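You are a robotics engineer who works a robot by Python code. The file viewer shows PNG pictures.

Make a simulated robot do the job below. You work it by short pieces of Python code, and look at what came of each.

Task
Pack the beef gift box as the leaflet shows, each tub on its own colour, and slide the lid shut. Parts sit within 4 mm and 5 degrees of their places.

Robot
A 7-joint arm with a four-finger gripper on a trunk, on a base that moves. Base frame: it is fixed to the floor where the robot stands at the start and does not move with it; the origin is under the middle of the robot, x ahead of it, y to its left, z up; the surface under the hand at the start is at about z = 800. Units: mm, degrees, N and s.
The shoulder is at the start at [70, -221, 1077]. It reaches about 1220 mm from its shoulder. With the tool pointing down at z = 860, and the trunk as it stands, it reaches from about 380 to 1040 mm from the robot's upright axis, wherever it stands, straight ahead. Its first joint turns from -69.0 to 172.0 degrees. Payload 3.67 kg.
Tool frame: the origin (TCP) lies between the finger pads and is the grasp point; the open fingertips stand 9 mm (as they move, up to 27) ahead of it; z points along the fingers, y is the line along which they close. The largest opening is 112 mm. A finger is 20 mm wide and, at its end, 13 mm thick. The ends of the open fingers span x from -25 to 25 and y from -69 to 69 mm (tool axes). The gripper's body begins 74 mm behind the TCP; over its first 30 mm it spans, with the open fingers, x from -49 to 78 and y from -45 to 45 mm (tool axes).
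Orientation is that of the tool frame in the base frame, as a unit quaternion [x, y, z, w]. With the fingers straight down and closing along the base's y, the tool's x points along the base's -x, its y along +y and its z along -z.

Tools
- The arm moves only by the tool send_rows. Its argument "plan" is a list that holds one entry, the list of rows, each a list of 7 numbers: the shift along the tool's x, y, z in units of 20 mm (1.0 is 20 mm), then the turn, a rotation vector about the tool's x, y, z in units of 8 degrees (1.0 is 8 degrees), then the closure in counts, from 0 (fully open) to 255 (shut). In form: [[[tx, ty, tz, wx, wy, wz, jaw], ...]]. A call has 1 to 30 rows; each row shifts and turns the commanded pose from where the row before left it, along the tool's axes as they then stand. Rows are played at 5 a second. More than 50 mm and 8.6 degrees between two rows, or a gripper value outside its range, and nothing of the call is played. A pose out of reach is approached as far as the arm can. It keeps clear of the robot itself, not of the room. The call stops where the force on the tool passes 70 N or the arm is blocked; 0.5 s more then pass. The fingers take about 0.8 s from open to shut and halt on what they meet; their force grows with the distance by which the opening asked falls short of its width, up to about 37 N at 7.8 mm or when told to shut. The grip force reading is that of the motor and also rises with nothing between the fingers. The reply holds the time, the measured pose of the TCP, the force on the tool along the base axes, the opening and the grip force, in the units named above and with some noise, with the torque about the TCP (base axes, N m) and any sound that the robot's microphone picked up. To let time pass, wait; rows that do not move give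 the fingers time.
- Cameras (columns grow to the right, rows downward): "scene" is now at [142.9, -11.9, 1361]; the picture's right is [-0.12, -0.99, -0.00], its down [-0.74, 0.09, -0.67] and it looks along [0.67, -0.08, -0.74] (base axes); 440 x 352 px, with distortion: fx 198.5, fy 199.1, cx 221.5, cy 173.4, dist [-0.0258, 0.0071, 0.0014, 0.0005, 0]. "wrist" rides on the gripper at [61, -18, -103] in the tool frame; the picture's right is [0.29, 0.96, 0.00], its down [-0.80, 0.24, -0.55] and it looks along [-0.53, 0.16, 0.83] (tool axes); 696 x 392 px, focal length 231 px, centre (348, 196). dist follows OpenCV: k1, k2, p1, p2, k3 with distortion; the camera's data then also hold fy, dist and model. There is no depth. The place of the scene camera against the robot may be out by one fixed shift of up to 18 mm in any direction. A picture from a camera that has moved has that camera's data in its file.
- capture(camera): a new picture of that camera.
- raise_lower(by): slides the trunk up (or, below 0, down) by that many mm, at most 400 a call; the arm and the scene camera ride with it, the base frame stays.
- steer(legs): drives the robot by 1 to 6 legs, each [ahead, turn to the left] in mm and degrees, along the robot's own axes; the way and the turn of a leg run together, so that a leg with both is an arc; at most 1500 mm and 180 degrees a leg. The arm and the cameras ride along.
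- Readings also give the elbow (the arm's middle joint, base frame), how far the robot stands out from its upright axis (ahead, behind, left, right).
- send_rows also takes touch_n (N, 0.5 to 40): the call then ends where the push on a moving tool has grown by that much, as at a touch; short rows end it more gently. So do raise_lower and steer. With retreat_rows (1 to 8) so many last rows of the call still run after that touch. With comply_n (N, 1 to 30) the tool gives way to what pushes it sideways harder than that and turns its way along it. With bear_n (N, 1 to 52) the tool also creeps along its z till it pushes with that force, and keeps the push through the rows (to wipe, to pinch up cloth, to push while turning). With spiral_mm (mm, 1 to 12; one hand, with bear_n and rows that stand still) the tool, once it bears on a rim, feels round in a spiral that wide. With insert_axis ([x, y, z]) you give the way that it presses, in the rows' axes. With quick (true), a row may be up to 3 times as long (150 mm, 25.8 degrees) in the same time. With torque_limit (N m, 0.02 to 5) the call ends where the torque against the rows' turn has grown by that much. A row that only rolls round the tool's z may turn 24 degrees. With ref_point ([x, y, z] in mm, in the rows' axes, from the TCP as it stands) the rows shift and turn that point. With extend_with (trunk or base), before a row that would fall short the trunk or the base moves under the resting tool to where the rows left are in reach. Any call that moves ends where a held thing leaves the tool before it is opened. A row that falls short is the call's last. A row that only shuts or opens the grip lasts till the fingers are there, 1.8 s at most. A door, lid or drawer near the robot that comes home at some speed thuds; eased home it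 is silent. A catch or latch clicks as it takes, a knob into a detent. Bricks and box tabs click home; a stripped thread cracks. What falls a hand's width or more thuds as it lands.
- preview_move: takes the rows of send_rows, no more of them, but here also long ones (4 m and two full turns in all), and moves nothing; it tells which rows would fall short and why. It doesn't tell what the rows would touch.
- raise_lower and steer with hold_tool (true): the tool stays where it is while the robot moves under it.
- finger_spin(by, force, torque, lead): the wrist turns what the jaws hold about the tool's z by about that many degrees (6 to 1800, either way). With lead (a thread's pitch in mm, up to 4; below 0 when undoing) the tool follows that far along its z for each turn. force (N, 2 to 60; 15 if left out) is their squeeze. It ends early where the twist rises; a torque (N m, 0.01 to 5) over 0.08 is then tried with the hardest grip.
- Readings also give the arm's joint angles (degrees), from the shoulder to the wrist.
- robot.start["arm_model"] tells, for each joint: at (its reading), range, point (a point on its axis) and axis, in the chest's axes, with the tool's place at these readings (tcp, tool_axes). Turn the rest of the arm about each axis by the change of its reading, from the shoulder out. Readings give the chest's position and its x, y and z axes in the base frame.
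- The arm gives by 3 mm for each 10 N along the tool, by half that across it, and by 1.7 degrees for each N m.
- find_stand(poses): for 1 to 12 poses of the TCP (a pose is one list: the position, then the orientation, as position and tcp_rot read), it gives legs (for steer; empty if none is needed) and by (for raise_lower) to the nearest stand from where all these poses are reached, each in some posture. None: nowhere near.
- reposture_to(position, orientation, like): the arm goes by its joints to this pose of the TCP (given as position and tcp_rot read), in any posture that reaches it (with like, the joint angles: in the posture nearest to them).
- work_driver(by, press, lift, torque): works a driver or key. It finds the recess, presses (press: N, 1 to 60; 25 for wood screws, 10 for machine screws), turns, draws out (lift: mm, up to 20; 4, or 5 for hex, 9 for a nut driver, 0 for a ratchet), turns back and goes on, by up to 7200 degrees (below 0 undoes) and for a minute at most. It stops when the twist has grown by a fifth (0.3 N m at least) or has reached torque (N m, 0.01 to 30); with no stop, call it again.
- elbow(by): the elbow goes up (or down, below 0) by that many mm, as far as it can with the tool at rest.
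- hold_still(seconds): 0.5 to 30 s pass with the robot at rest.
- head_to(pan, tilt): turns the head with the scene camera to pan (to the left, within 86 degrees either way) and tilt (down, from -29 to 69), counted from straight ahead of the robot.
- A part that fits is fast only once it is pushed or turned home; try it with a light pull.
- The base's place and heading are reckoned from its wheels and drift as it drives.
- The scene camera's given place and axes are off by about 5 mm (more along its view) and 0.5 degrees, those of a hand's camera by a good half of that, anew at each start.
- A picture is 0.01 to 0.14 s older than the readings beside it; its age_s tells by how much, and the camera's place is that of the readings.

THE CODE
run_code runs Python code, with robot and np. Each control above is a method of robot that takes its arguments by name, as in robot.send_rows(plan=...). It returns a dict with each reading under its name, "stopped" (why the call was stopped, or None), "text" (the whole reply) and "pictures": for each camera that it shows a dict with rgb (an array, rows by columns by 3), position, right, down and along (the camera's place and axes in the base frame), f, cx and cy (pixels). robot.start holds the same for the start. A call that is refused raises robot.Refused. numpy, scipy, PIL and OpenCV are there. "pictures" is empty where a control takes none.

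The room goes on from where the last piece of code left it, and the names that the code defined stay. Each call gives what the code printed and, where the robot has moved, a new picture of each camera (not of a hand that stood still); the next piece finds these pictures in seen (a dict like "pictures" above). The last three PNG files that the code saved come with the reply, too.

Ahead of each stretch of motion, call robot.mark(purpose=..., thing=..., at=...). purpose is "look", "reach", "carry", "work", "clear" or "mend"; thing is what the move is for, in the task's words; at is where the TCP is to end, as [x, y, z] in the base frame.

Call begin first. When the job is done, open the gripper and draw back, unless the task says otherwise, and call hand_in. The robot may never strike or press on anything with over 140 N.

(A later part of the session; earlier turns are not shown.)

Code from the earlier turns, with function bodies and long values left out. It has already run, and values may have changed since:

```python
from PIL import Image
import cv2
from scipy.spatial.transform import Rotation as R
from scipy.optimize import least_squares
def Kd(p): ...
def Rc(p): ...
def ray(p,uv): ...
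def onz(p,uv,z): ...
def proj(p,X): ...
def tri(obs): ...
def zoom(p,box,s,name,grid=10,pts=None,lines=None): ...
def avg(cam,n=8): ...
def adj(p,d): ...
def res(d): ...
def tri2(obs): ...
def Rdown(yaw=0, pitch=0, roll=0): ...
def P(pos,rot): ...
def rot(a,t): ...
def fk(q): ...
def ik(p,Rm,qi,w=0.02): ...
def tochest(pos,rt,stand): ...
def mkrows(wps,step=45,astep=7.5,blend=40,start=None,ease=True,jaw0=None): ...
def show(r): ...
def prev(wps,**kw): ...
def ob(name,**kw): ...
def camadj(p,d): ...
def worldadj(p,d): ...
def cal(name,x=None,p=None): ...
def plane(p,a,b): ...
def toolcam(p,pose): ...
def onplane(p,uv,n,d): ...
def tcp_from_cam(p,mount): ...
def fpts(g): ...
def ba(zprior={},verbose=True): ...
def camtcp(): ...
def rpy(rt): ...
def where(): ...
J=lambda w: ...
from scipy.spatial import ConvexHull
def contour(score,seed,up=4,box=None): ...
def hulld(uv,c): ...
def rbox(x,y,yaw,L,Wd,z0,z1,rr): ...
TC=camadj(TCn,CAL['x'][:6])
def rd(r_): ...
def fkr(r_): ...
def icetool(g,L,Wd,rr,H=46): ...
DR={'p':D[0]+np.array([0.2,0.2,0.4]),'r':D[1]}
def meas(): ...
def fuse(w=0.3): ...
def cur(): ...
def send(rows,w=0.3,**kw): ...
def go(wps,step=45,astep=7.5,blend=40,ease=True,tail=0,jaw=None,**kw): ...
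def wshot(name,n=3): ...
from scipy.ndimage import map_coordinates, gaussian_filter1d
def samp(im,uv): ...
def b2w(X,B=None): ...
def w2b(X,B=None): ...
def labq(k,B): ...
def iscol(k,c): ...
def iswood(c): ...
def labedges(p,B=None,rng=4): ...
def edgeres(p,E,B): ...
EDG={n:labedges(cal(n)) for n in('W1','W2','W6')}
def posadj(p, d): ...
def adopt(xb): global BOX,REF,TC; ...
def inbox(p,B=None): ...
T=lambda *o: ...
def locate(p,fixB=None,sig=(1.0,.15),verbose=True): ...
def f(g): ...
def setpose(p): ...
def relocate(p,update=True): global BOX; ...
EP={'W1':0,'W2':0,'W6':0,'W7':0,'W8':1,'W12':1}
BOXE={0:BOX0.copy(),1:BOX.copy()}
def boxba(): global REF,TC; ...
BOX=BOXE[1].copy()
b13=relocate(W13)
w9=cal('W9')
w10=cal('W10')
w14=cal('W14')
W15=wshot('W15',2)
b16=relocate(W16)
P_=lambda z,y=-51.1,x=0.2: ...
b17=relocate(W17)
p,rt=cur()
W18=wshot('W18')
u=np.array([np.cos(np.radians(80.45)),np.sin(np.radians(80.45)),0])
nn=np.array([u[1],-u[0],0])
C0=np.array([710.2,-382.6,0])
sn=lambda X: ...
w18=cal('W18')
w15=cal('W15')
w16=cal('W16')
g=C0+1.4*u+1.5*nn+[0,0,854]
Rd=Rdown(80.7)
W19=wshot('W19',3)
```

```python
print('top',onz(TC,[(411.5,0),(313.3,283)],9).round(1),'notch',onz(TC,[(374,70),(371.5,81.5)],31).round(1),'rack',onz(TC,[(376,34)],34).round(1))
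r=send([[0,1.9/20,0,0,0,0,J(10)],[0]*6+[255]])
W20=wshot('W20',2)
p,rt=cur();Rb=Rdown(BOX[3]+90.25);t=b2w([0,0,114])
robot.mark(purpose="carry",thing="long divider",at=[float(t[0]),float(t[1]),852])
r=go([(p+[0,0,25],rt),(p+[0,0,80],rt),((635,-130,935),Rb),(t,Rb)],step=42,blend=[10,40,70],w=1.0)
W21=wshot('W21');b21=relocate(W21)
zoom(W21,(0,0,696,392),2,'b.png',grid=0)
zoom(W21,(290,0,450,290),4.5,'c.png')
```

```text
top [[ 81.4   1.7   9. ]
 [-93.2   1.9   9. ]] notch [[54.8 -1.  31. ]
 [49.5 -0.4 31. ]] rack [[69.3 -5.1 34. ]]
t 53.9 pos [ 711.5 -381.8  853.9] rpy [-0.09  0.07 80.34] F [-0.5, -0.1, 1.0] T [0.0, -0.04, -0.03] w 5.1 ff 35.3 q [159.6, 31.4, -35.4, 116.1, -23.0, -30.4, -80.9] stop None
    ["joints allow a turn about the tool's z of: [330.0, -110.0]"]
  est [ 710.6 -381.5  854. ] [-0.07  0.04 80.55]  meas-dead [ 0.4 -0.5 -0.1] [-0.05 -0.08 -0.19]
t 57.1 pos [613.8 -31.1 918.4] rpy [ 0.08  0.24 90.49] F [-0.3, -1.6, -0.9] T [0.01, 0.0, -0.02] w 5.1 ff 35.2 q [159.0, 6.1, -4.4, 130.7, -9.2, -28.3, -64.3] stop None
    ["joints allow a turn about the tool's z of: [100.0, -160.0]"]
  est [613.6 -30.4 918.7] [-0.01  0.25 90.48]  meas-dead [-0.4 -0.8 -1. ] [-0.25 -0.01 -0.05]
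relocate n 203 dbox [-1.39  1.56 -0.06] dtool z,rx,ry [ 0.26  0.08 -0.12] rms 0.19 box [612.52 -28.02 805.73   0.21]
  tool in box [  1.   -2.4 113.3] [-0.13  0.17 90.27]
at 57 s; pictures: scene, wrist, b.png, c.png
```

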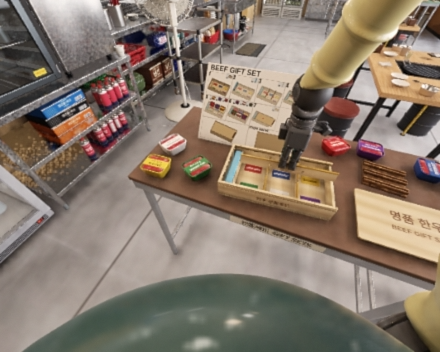

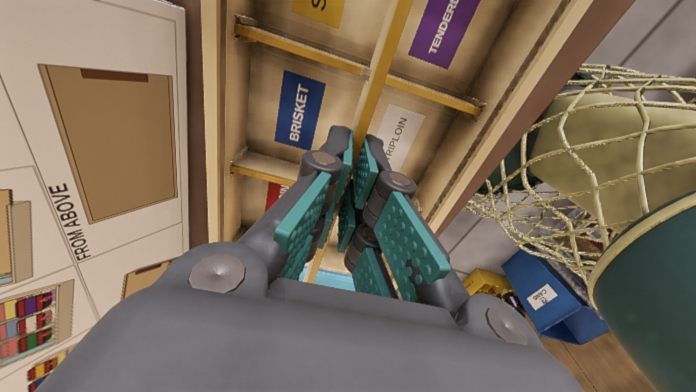

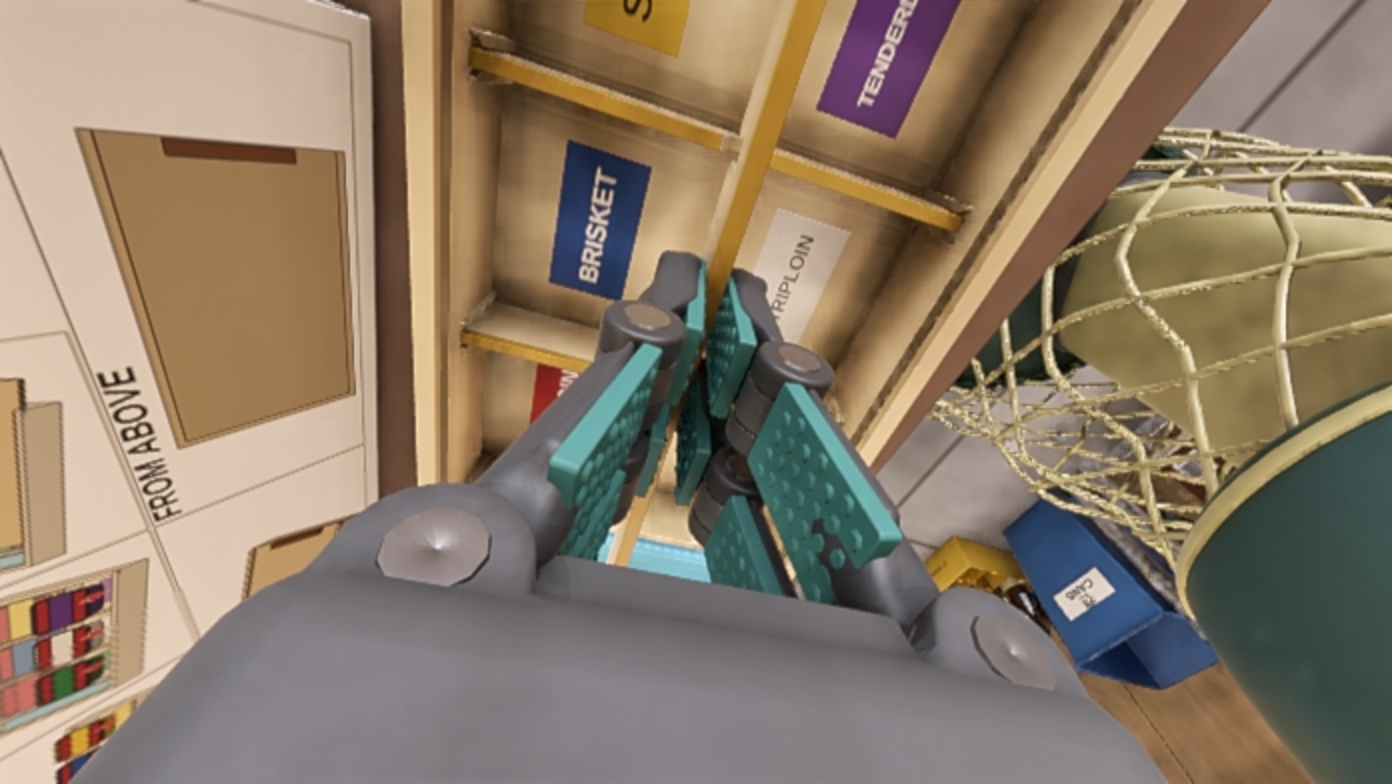

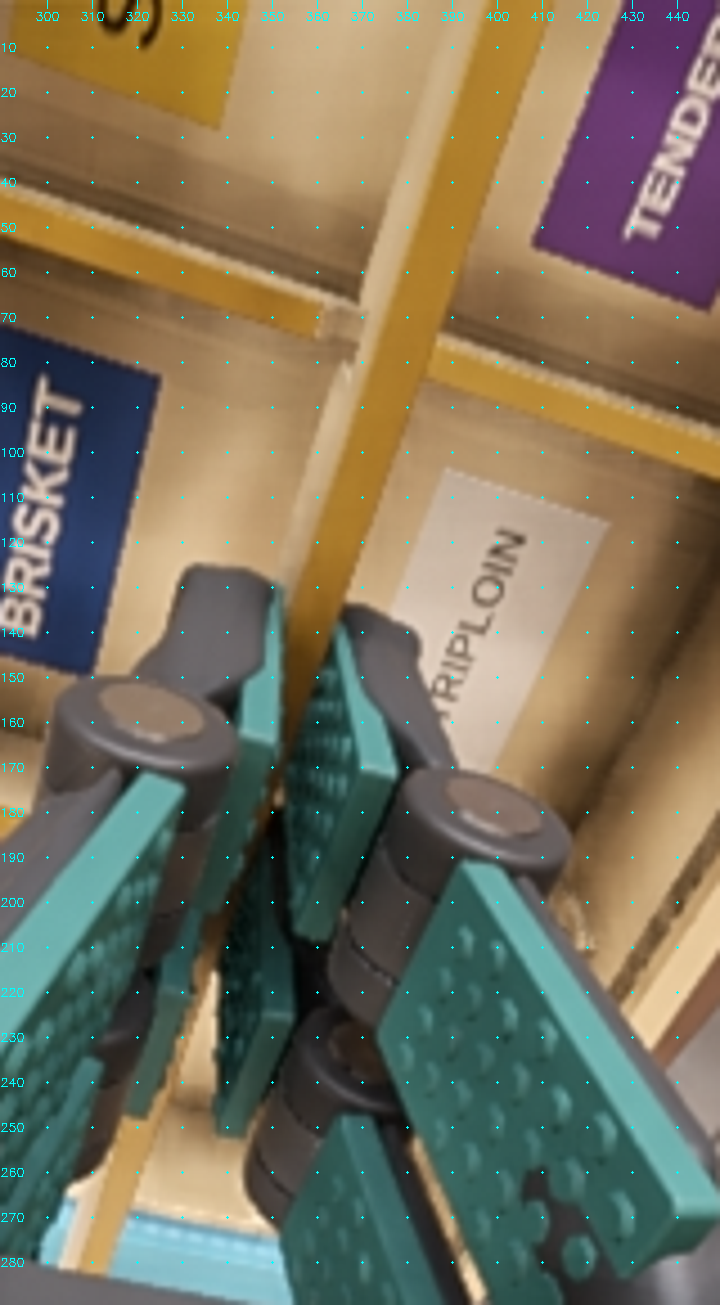

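```python
Z=np.r_[0,0,0,0,BOX[4:]]
for n,b in(('W13',b13),('W16',b16),('W17',b17),('W21',b21)):
    EDG[n]=labedges(b,Z,rng=3)[::2];EP[n]=1
xb=boxba()
BOX=BOXE[1].copy();DR['p'],DR['r']=W21['pose'][0].copy(),W21['pose'][1]
b21=relocate(W21)
print('short notch',onz(b21,[(360.2,71),(232,60/2),(478,112)],36.5).round(1))
print('top',onz(TC,[(406,0),(309.5,282.5)],9).round(1),'notch',onz(TC,[(374,70),(371.5,81.5)],31).round(1))
zoom(W21,(220,0,500,190),5,'a.png',lines=[proj(b21,[(-88.5,y,36.5),(-5,y,36.5)]) for y in(-54,-49,49,54)]+[proj(b21,[(88.5,y,36.5),(5,y,36.5)]) for y in(-54,-49,49,54)])
```

```text
box [806.2   92.88 102.94  35.73  63.63] [1.12 0.16 0.17 0.07 0.11]
cam [ 2.06 -0.86 -0.15  0.06 -0.22 -0.15] [0.22 0.53 1.08 0.07 0.07 0.08] [ 24.8   5.    8.4  56.7 -36.8]
[613.21 -26.34   0.36 613.05 -29.35   0.23]
W1 163 [-0.1  -0.03  0.15  0.03  0.05  0.09] rms 0.17
W2 296 [-0.58  0.55  0.29 -0.11 -0.03 -0.05] rms 0.27
W6 298 [ 0.6  -0.1  -0.82  0.11 -0.05 -0.12] rms 0.17
W7 289 [ 0.09 -0.38 -0.15  0.12 -0.03  0.2 ] rms 0.23
W8 273 [ 0.22  0.08 -0.44  0.1  -0.01  0.13] rms 0.16
W12 386 [-0.35 -0.17  0.27 -0.32 -0.08 -0.06] rms 0.22
W13 226 [-0.33 -0.32 -0.13 -0.19 -0.   -0.03] rms 0.22
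W16 156 [ 0.44  0.65  0.41 -0.08 -0.04 -0.01] rms 0.19
W17 155 [-0.37  0.39  0.21 -0.03  0.01 -0.02] rms 0.14
W21 102 [ 0.41 -0.59  0.01 -0.01 -0.07  0.02] rms 0.18
cam in tool [  62.8  -16.7 -103.1]
relocate n 203 dbox [-0.39  0.73 -0.03] dtool z,rx,ry [ 0.11  0.06 -0.07] rms 0.18 box [612.66 -28.63 806.2    0.2 ]
  tool in box [  0.9  -1.8 112.6] [-0.08  0.19 90.28]
short notch [[  5.9 -51.6  36.5]
 [ 90.7 -49.6  36.5]
 [-87.1 -51.8  36.5]]
top [[ 81.6  -0.2   9. ]
 [-94.2  -1.1   9. ]] notch [[55.4 -1.1 31. ]
 [50.  -0.5 31. ]]
at 57 s; pictures: a.png
```

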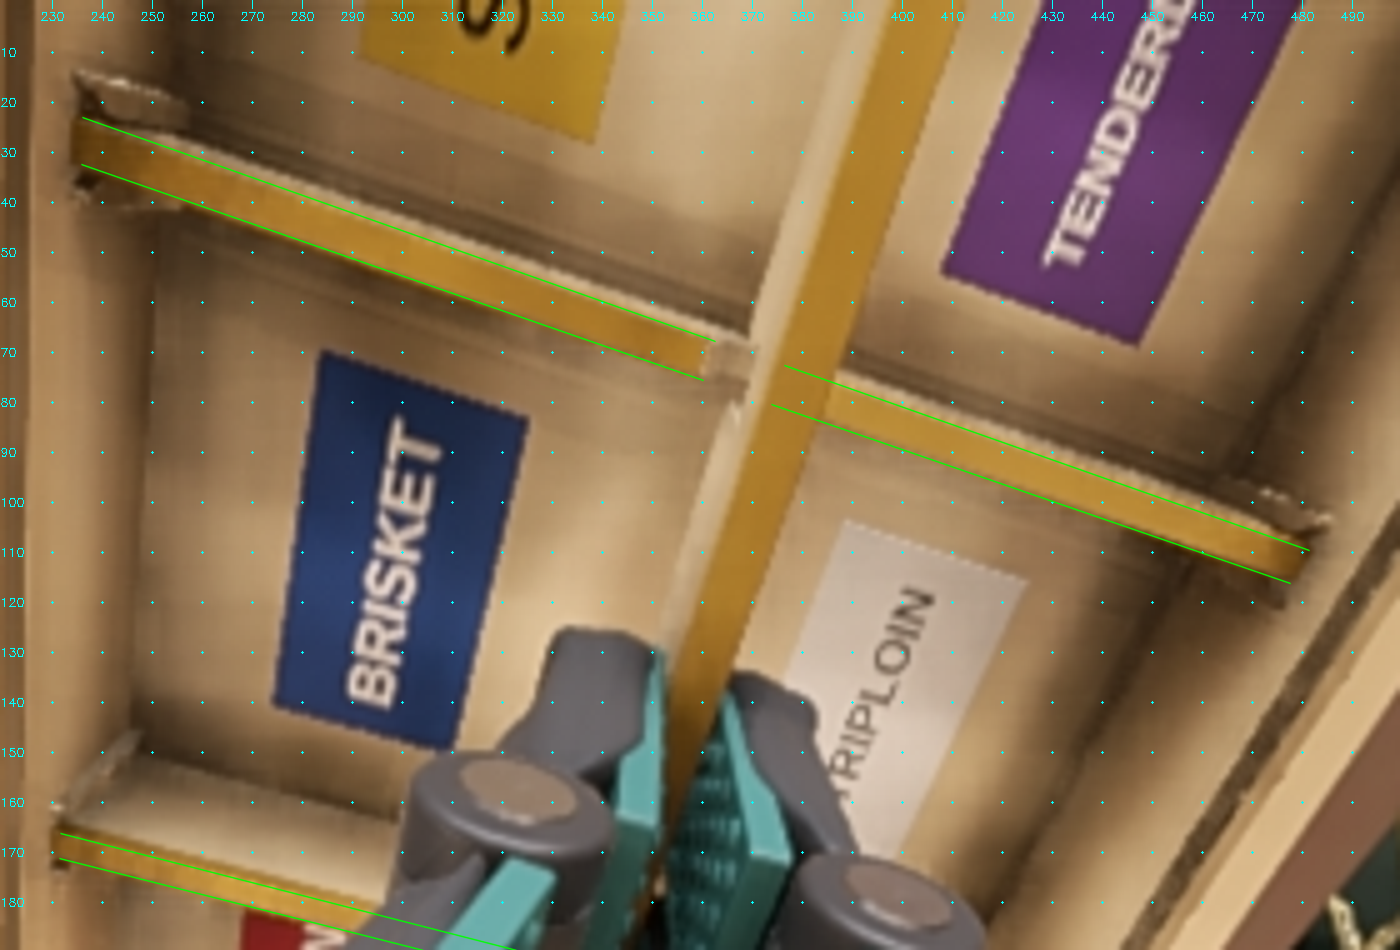

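```python
Rb=R.from_euler('xy',[0,0.05],degrees=True)*Rdown(BOX[3]+90.3)
P_=lambda z,y=1.0,x=-0.2:b2w([x,y,z])
rows=mkrows([(P_(110),Rb)],step=4.5,ease=False)
rows+=mkrows([(P_(52),Rb)],step=3.3,ease=False,start=(P_(110),Rb))
rows+=mkrows([(P_(42),Rb)],step=1.3,ease=False,start=(P_(52),Rb));print(len(rows))
r=send(rows,touch_n=4);print(w2b(DR['p']).round(1))
W22=wshot('W22');b22=relocate(W22)
zoom(W22,(0,0,696,392),2,'a.png',grid=0)
zoom(W22,(290,0,450,290),4.5,'c.png')
```

```text
27
t 63.0 pos [613.5 -27.  852.1] rpy [ 0.    0.   90.65] F [0.5, -0.3, 1.3] T [-0.34, -0.02, 0.04] w 5.1 ff 35.2 q [151.3, 6.1, -4.1, 131.3, -10.0, -19.9, -63.4] stop stopped in row 27: the force on the tool changed by as much as was asked; the commanded pose now lies on the row's line, as far along as the tool got
    ["joints allow a turn about the tool's z of: [120.0, -160.0]", "stopped in row 27: the force on the tool changed by as much as was asked; the commanded pose now lies on the row's line, as far along as the tool got"]
  est [612.7 -26.6 851.9] [-0.01  0.01 90.62]  meas-dead [0.3 1.  3.7] [-0.01 -0.06  0.12]
[ 0.1  2.  45.7]
relocate n 194 dbox [0.3  1.32 0.08] dtool z,rx,ry [ 0.33  0.   -0.07] rms 0.13 box [612.96 -27.31 806.2    0.27]
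  tool in box [-0.2  0.7 46. ] [-0.09  0.   90.34]
at 63 s; pictures: scene, wrist, a.png, c.png
```

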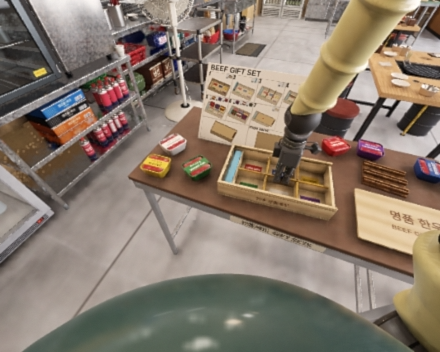

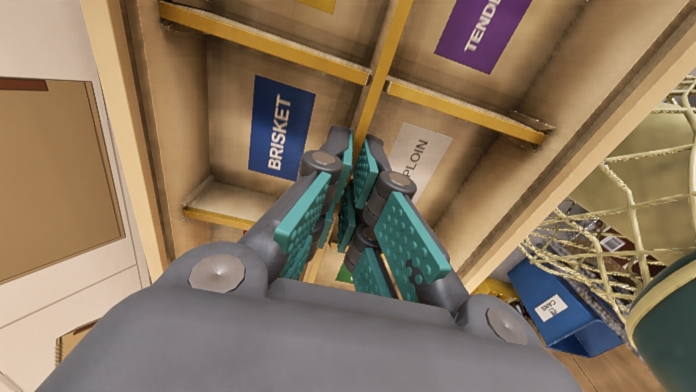

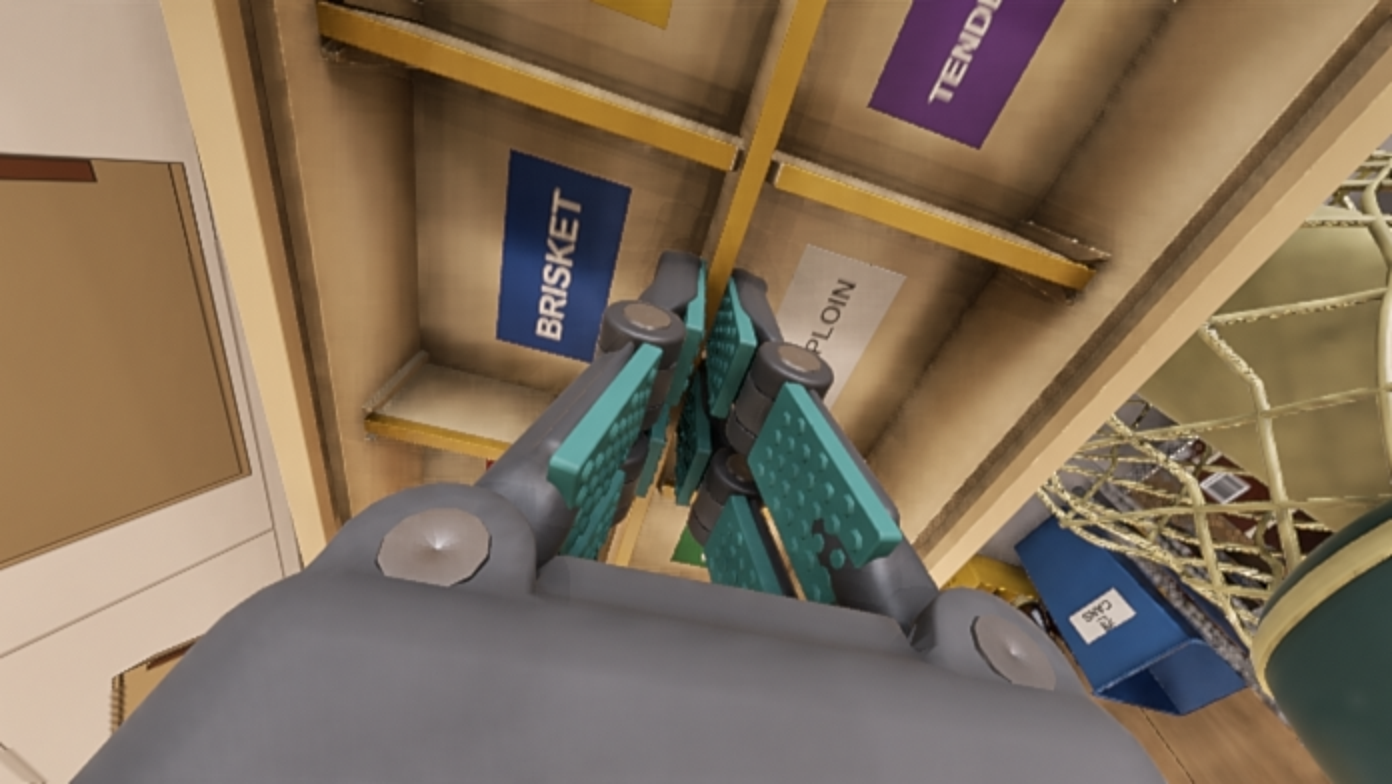

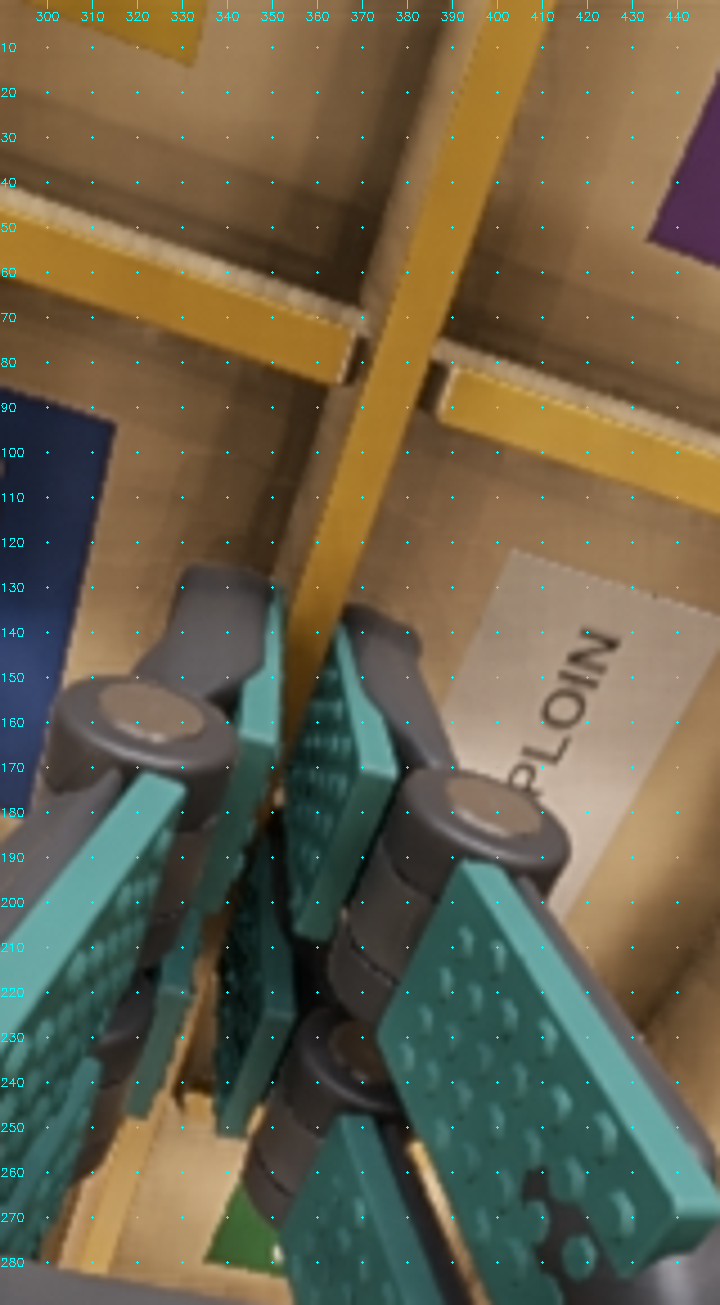

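```python
ZT=800.3
def rrect(L,Wd,rr,z,n=7):
    pts=[]
    for k,(a,b) in enumerate(((1,1),(-1,1),(-1,-1),(1,-1))):
        for t in np.radians(np.linspace(0,90,n)+90*k): pts.append((a*(Wd/2-rr)+rr*np.cos(t),b*(L/2-rr)+rr*np.sin(t),z))
    return np.array(pts)
def tubpts(pose,sh,z0=None):
    L,Wd,H,rr,tp=sh
    X=np.r_[rrect(L,Wd,rr,H),rrect(L-2*tp,Wd-2*tp,max(rr-tp,2),0)]
    return R.from_euler('z',pose[2],degrees=True).apply(X)+[pose[0],pose[1],ZT if z0 is None else z0]
def score(k,im):
    r,g,b=im[...,0],im[...,1],im[...,2];s=r+g+b+30
    if k=='purple': return (b-g)/s-0.03
    if k=='green': return (g-r)/s+0.02
    if k=='yellow': return np.maximum((g-b)/s-0.16,(r-1.9*g)/s)
    if k=='blue': return (b-r)/s+0.02
    if k=='red': return (r-g)/s-0.24
    if k=='white': return np.minimum(b/r.clip(1)-0.72,(s-230)/1000)
def tubcont(k,p,X,tol=5):
    uv=proj(p,X);im=p['rgb'];H,Wd=im.shape[:2]
    m=np.zeros((H,Wd),np.uint8);h=ConvexHull(uv).vertices;cv2.fillConvexPoly(m,uv[h].round().astype(np.int32),1)
    big=cv2.dilate(m,np.ones((2*tol+3,)*2,np.uint8))>0;small=cv2.erode(m,np.ones((2*tol+3,)*2,np.uint8))>0
    s=score(k,im);s=np.where(big,s,-.1);s=np.where(small,.1,s)
    ys,xs=np.nonzero(small);c=contour(s,(xs[len(xs)//2],ys[len(xs)//2]))[::6]
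    d=hulld(uv,c);return c[(np.abs(d)<tol)&(c[:,0]>2)&(c[:,1]>2)&(c[:,0]<Wd-3)&(c[:,1]<H-3)]
def outline(p,X):
    uv=proj(p,X);h=ConvexHull(uv).vertices;return uv[np.r_[h,h[0]]]
def fittub(k,pics,pose,sh,free=False,tols=(9,5,3),zfree=False):
    pose=np.array(pose,float);sh=np.array(sh,float)
    for tol in tols:
        cs=[tubcont(k,p,tubpts(pose,sh),tol) for p in pics]
        def f(x):
            X=tubpts(x[:3],x[3:8] if free else sh)
            return np.concatenate([hulld(proj(p,X),c) for p,c in zip(pics,cs)])
        o=least_squares(f,np.r_[pose,sh] if free else pose,loss='cauchy',f_scale=.8);pose=o.x[:3]
        if free: sh=o.x[3:8]
    print(k,pose.round(2),sh.round(1),[len(c) for c in cs],'mad',np.median(np.abs(o.fun)).round(2))
    return pose,sh,cs
def sheet(items,name,size=330):
    tiles=[]
    for p,X,c in items:
        uv=outline(p,X);cx,cy=(uv.min(0)+uv.max(0))/2;hw=int(np.ptp(uv,axis=0).max()/2+12)
        zoom(p,(int(cx-hw),int(cy-hw),int(cx+hw),int(cy+hw)),size/(2*hw),'/tmp/t.png',grid=0,lines=[uv,proj(p,X[list(range(28))+[0]])],pts=None)
        tiles.append(np.array(Image.open('/tmp/t.png').resize((size,size))))
    while len(tiles)%4: tiles.append(tiles[0]*0)
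    Image.fromarray(np.vstack([np.hstack(tiles[i:i+4]) for i in range(0,len(tiles),4)])).save(name)
pp=[cal(n) for n in('W9','W18','W14','W10')]+[REF['W16']]
pP,shP,cs_=fittub('purple',pp,(878,-352,-10),(88,74,42,12,3),free=True,tols=(12,9,5,3))
pg=[REF[n] for n in('W2','W6','W7','W12')]
pG,shG,cs2=fittub('green',pg,(583,272,50),(88,74,42,12,3),free=True,tols=(12,9,5,3))
sheet([(p,tubpts(pP,shP),None) for p in pp]+[(p,tubpts(pG,shG),None) for p in pg],'a.png')
```

```text
purple [ 884.9  -355.86   -7.43] [92.5 78.  39.8 16.1  8.9] [237, 267, 172, 300, 161] mad 0.5
green [582.88 266.18  55.67] [90.6 81.1 40.5 15.6 10.9] [137, 224, 281, 235] mad 0.3
at 63 s; pictures: t.png, a.png
```

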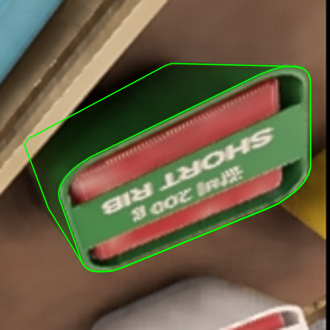

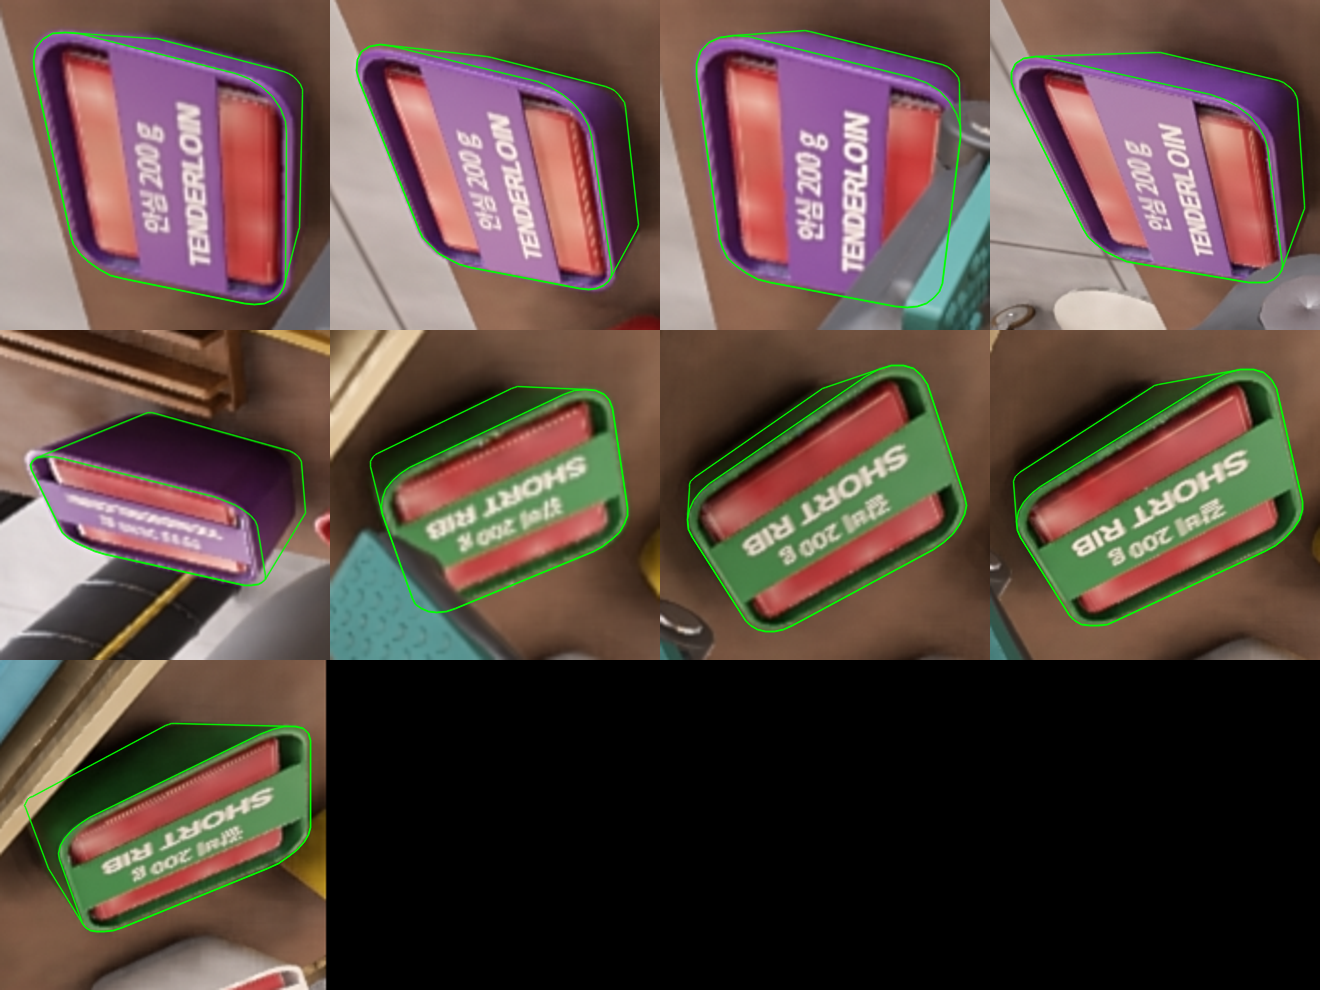

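```python
def tubpts(pose,sh,z0=None):
    L,Wd,H,rr,tp=sh
    X=np.r_[rrect(L,Wd,rr,H),rrect(L-2*tp,Wd-2*tp,max(rr-.3*tp,2),0)]
    return R.from_euler('z',pose[2],degrees=True).apply(X)+[pose[0],pose[1],ZT if z0 is None else z0]
pP,shP,_=fittub('purple',pp[:4],pP,(91,80,41,15,6),free=True,tols=(6,4,3))
pG,shG,_=fittub('green',pg,pG,(91,80,41,15,6),free=True,tols=(6,4,3))
py=[REF[n] for n in('W1','W2','W6','W7')]
pY,shY,_=fittub('yellow',py,(548,415,0),(91,80,41,15,6),free=True,tols=(12,9,5,3))
pr=[REF[n] for n in('W1','W12','W6')]+[cal('W18')]
pR,shR,_=fittub('red',pr,(868,-225,45),(91,80,41,15,6),free=True,tols=(12,9,5,3))
pw=[REF[n] for n in('W6','W7','W12')]+[cal('W3')]
pW,shW,_=fittub('white',pw,(680,412,55),(91,80,41,15,6),tols=(12,9,5,3))
pb=[cal('W0'),REF['W1']]
pB,shB,_=fittub('blue',pb,(820,-542,80),(91,80,41,15,6),tols=(12,9,5,3))
sheet([(p,tubpts(pY,shY),None) for p in py]+[(p,tubpts(pR,shR),None) for p in pr]+[(p,tubpts(pW,shW),None) for p in pw]+[(p,tubpts(pB,shB),None) for p in pb]+[(pg[3],tubpts(pG,shG),None),(pp[1],tubpts(pP,shP),None)],'a.png')
```

```text
purple [ 886.44 -354.67   -7.6 ] [92.  77.4 38.7 13.7  7.1] [233, 269, 172, 306] mad 0.39
green [583.1 266.9  56. ] [90.7 80.5 40.  13.9  9.3] [136, 224, 281, 230] mad 0.23
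yellow [550.12 414.19  -0.11] [91.7 81.4 36.7 14.1  8.3] [76, 150, 218, 149] mad 0.55
red [ 866.45 -223.82   36.5 ] [87.1 84.2 33.2 20.7 10. ] [118, 113, 72, 93] mad 0.72
white [678.89 409.8   63.32] [91. 80. 41. 15.  6.] [142, 116, 140, 77] mad 0.67
blue [ 824.22 -553.68   83.69] [91. 80. 41. 15.  6.] [105, 86] mad 0.59
at 63 s; pictures: t.png, a.png
```

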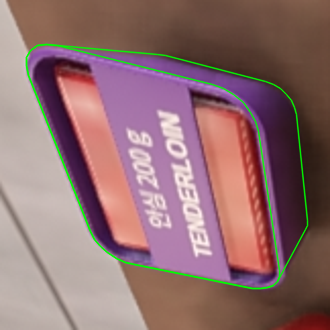

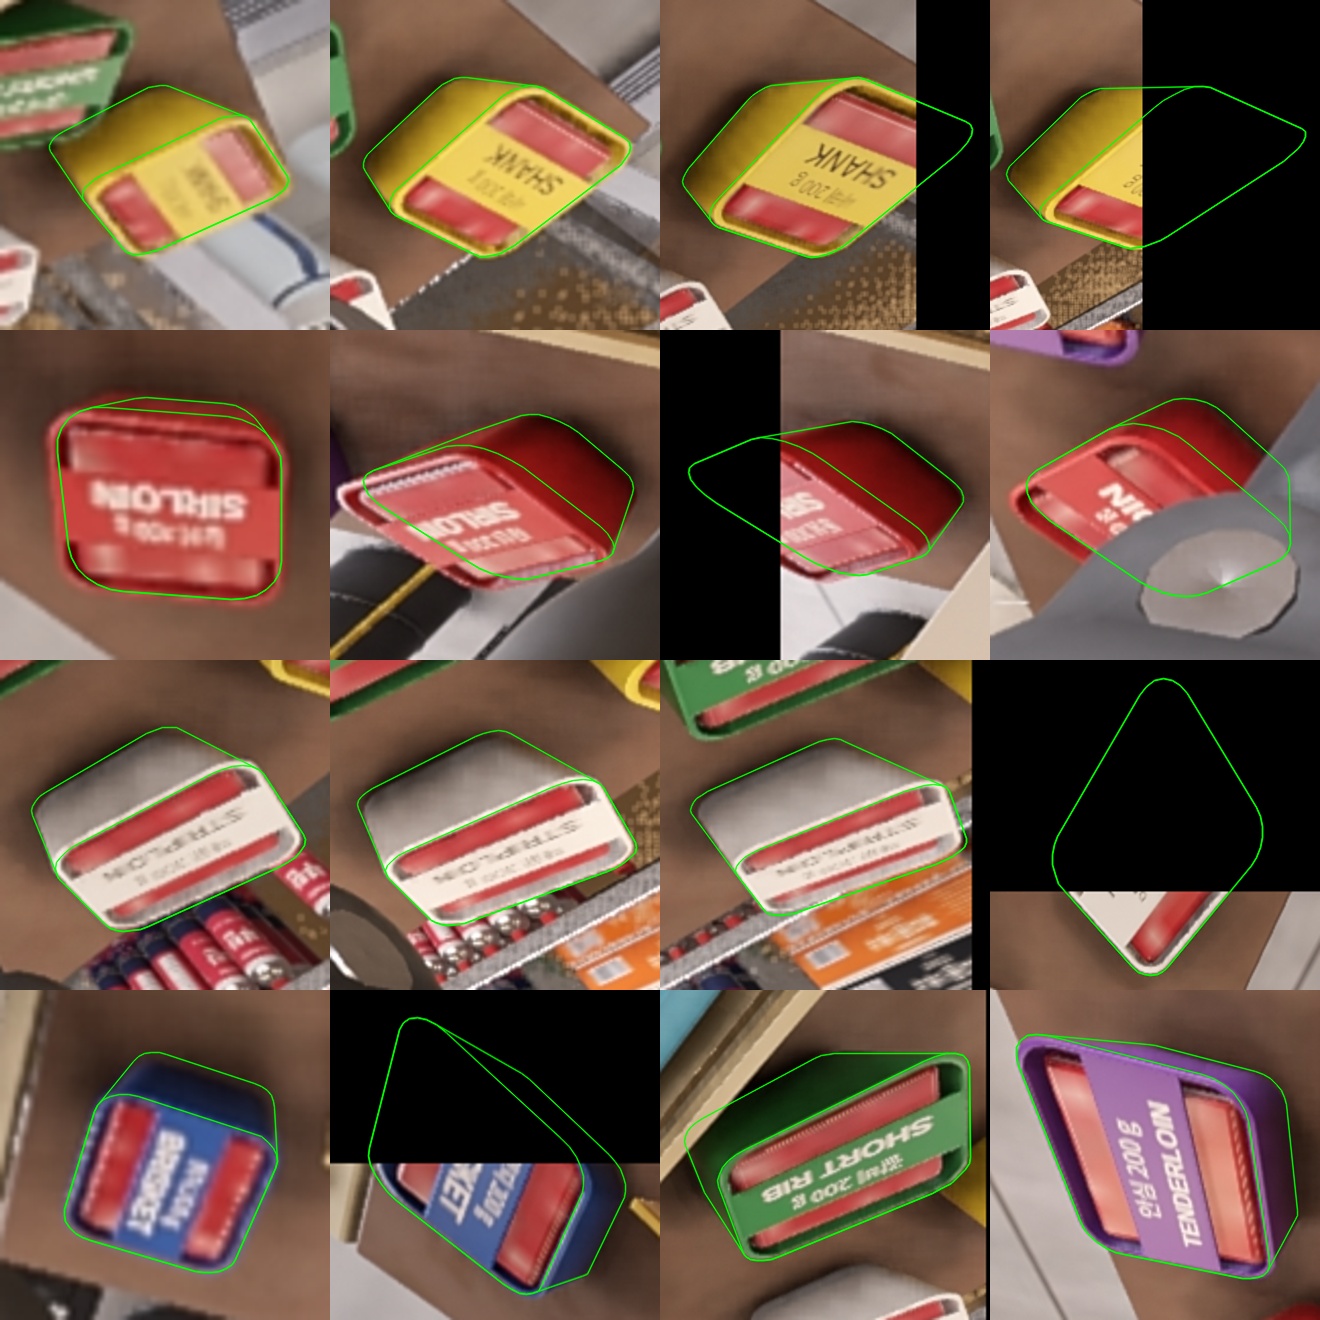

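```python
robot.mark(purpose="clear",thing="long divider",at=[613,-27,915])
r=send([[0]*6+[J(16)]])
p,rt=cur()
robot.mark(purpose="reach",thing="yellow tub",at=[550,414,848])
r=go([(p+[0,0,20],rt),(p+[0,5,80],rt,J(20)),((575,220,945),Rdown(35),0),((550,414,910),Rdown(0))],step=45,blend=[8,35,90],w=1.0)
W23=wshot('W23');S23=avg('scene',6)
SH=np.array([91,80,40,14,7.5])
pY2,shY2,_=fittub('yellow',[cal('W23')],pY,SH,tols=(9,5,3))
pY3,shY3,_=fittub('yellow',[cal('W23'),REF['W2'],REF['W6']],pY,SH,free=True,tols=(9,5,3))
zoom(W23,(180,0,520,260),4,'a.png',grid=0,lines=[outline(cal('W23'),tubpts(pY2,SH))])
zoom(S23,(200,120,350,230),7,'c.png',grid=0)
```

```text
t 63.6 pos [613.4 -26.5 851.7] rpy [ 0.    0.   90.65] F [-0.2, 0.9, 0.1] T [0.01, -0.01, -0.02] w 16.2 ff 0.4 q [151.2, 6.1, -4.0, 131.2, -10.0, -19.9, -63.3] stop None
    ['mean force: [0.38, -0.04, 0.25]', "joints allow a turn about the tool's z of: [120.0, -160.0]"]
  est [612.8 -26.4 852. ] [-0.06  0.   90.61]  meas-dead [ 0.1  0.7 -0.8] [ 0.01  0.09 -0.01]
t 69.0 pos [549.6 413.2 908.7] rpy [ 0.   -0.11  0.  ] F [0.4, -0.6, 0.1] T [0.03, 0.03, -0.01] w 112.1 ff 0.1 q [138.9, -8.4, 36.2, 98.5, -25.0, -45.7, 75.5] stop None
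    ["joints allow a turn about the tool's z of: [30.0, -280.0]"]
  est [549.9 412.9 909. ] [-0.06 -0.13  0.05]  meas-dead [-0.1 -1.1 -1. ] [-0.06 -0.13  0.05]
yellow [548.66 414.19  -0.87] [91.  80.  40.  14.   7.5] [264] mad 0.8
yellow [550.27 413.75  -0.33] [90.5 82.6 37.5 15.6  7.6] [273, 150, 219] mad 0.37
at 69 s; pictures: scene, wrist, a.png, c.png
```

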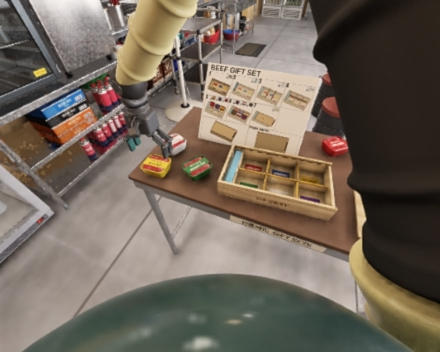

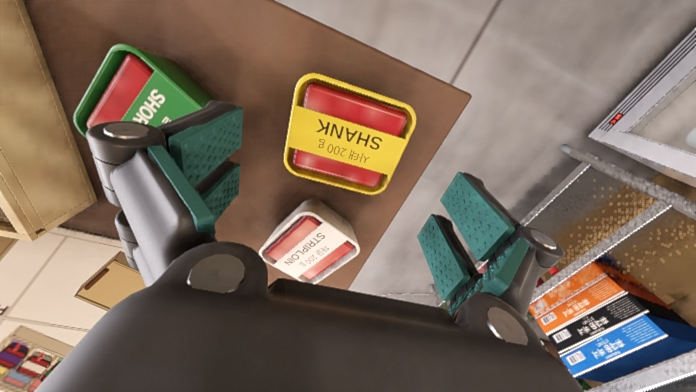

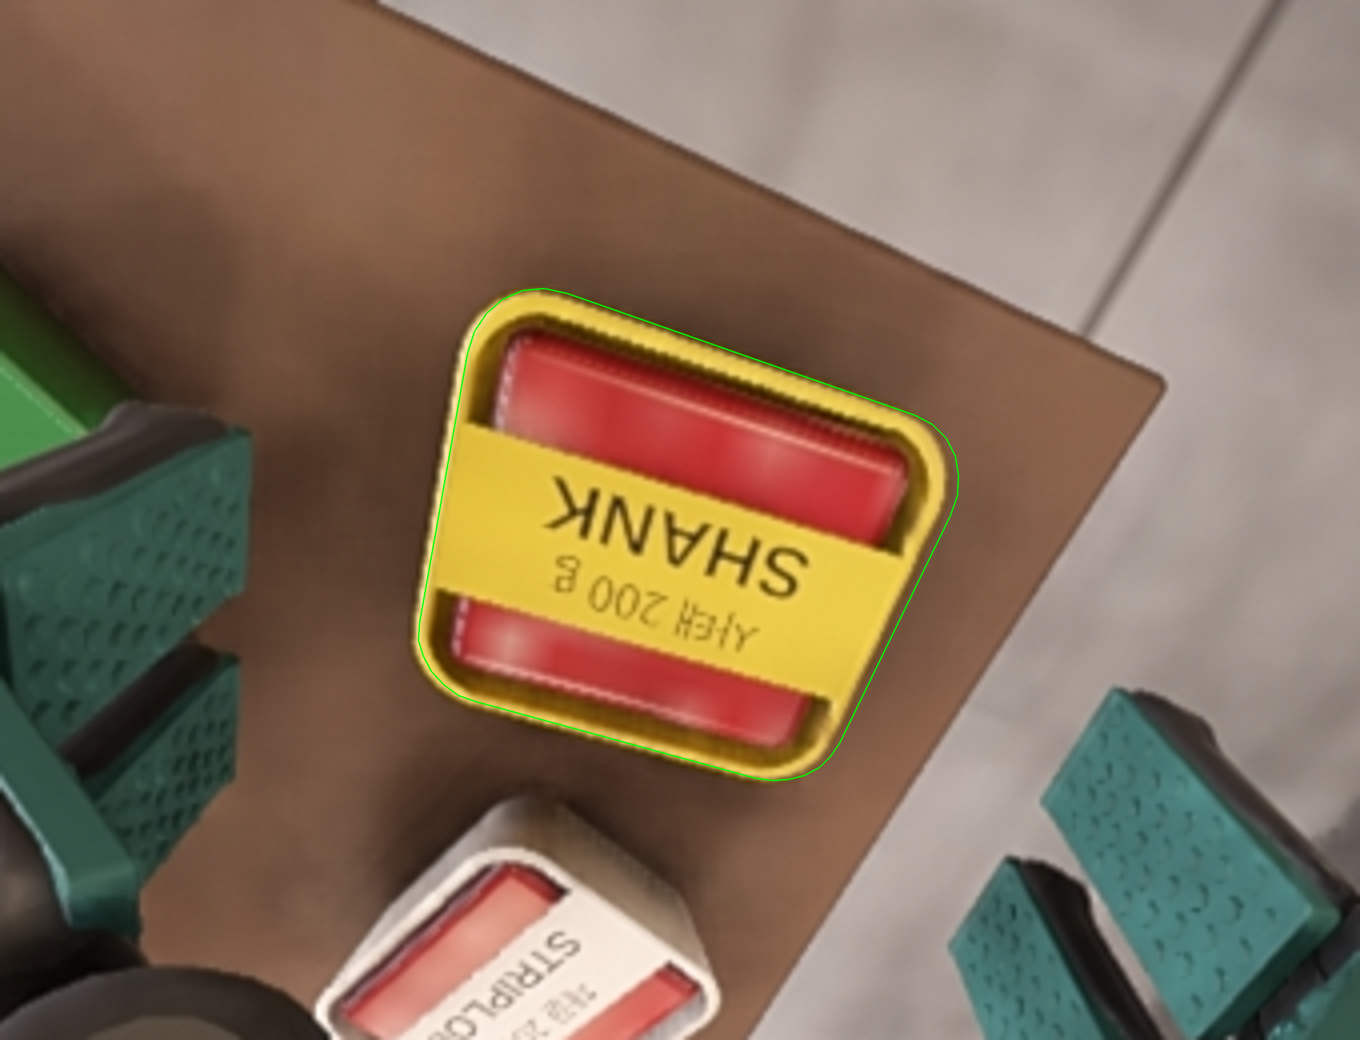

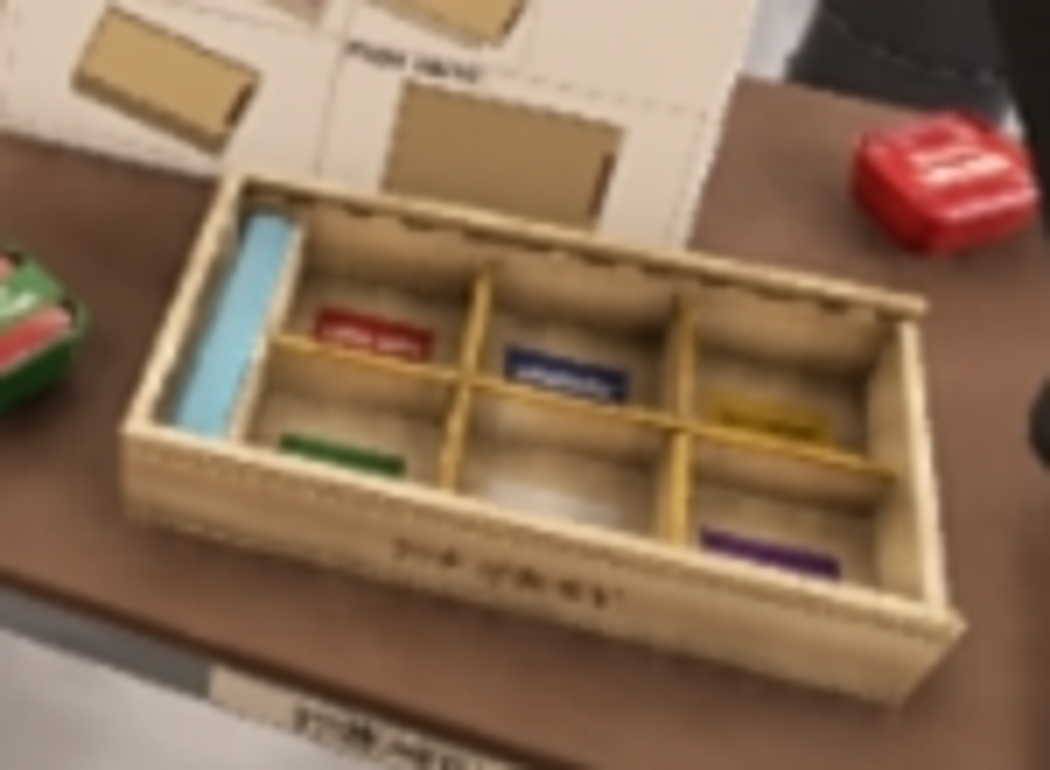

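```python
def edgepts(p,uv,tol=3,k=None,step=2.0):
    """uv closed polyline; strongest colour edge along normals"""
    im=p['rgb'];H,Wd=im.shape[:2];c0=uv[:-1].mean(0);out=[]
    L=np.r_[0,np.cumsum(np.linalg.norm(np.diff(uv,axis=0),axis=1))]
    at=lambda s:np.array([np.interp(s%L[-1],L,uv[:,0]),np.interp(s%L[-1],L,uv[:,1])])
    d=np.arange(-tol-2,tol+2.01,.25)
    for s in np.arange(0,L[-1],step):
        c=at(s);t=at(s+1.5)-at(s-1.5);t/=np.linalg.norm(t);n=np.array([t[1],-t[0]])
        if n@(c-c0)<0:n=-n
        if not(tol+3<c[0]<Wd-tol-4 and tol+3<c[1]<H-tol-4):continue
        pr=np.mean([samp(im,c+d[:,None]*n+o*t) for o in(-.8,0,.8)],0)
        g=np.linalg.norm(gaussian_filter1d(pr,2,axis=0,order=1),axis=1)
        pk=[i for i in range(9,len(d)-9) if g[i]>=g[i-1] and g[i]>g[i+1] and g[i]>max(1.5,.45*g[8:-8].max())]
        if not pk: continue
        i=pk[-1];w=g[i-3:i+4]**2;out.append(c+n*(d[i-3:i+4]@w/w.sum()))
    return np.array(out)
def fittop(p,x0,dims=None,zfix=None,tols=(4,3,2)):
    """x0: x,y,yaw,ztop ; rim outline only"""
    x=np.r_[x0,(90,82,14) if dims is None else dims].astype(float)
    mk=lambda x:R.from_euler('z',x[2],degrees=True).apply(rrect(x[4],x[5],x[6],0))+[x[0],x[1],x[3]]
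    fr=[0,1,2]+([3] if zfix is None else [])+([4,5,6] if dims is None else [])
    for tol in tols:
        c=edgepts(p,outline(p,mk(x)),tol)
        def f(v):
            y=x.copy();y[fr]=v;return hulld(proj(p,mk(y)),c)
        o=least_squares(f,x[fr],loss='cauchy',f_scale=.4);x[fr]=o.x
    print('top',x.round(2),len(c),'mad',np.median(np.abs(o.fun)).round(2));return x,mk(x),c
w23=cal('W23')
for z in (837,838.5,840): x,X,c=fittop(w23,[550,413.8,-.3,z],zfix=1)
x,X,c=fittop(w23,[550,413.8,-.3,838.5],zfix=1)
Rg=Rdown(x[2]);g=np.array([x[0],x[1],848.])
r=go([(g,Rg,J(104))],step=22)
W24=wshot('W24')
w24=cal('W24')
for z in (837,838.5,840): x2,X2,c2=fittop(w24,[x[0],x[1],x[2],z],zfix=1,tols=(7,4,2))
zoom(W24,(180,30,520,300),4,'a.png',grid=0,lines=[outline(w24,X2)],pts=c2)
```

```text
top [550.53 412.94  -0.42 837.    91.59  81.61  14.56] 204 mad 0.03
top [549.98 412.79  -0.42 838.5   90.81  80.92  14.43] 204 mad 0.03
top [549.44 412.65  -0.41 840.    90.02  80.22  14.31] 204 mad 0.03
top [549.98 412.79  -0.42 838.5   90.81  80.92  14.43] 204 mad 0.03
t 71.7 pos [549.3 412.7 847.7] rpy [ 0.11  0.23 -0.46] F [0.4, 0.5, -0.7] T [0.0, 0.02, -0.01] w 104.0 ff 0.1 q [134.7, -10.4, 34.0, 98.8, -26.2, -40.6, 76.8] stop None
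    ["joints allow a turn about the tool's z of: [30.0, -280.0]"]
  est [549.8 412.8 848.1] [ 0.02  0.06 -0.42]  meas-dead [-0.7  0.2  0.4] [ 0.08  0.22 -0.03]
top [551.2  412.99  -0.42 837.    92.59  83.18  14.61] 278 mad 0.08
top [550.36 412.77  -0.42 838.5   91.37  82.08  14.42] 278 mad 0.07
top [549.52 412.56  -0.42 840.    90.16  81.    14.23] 278 mad 0.07
at 72 s; pictures: scene, wrist, a.png
```

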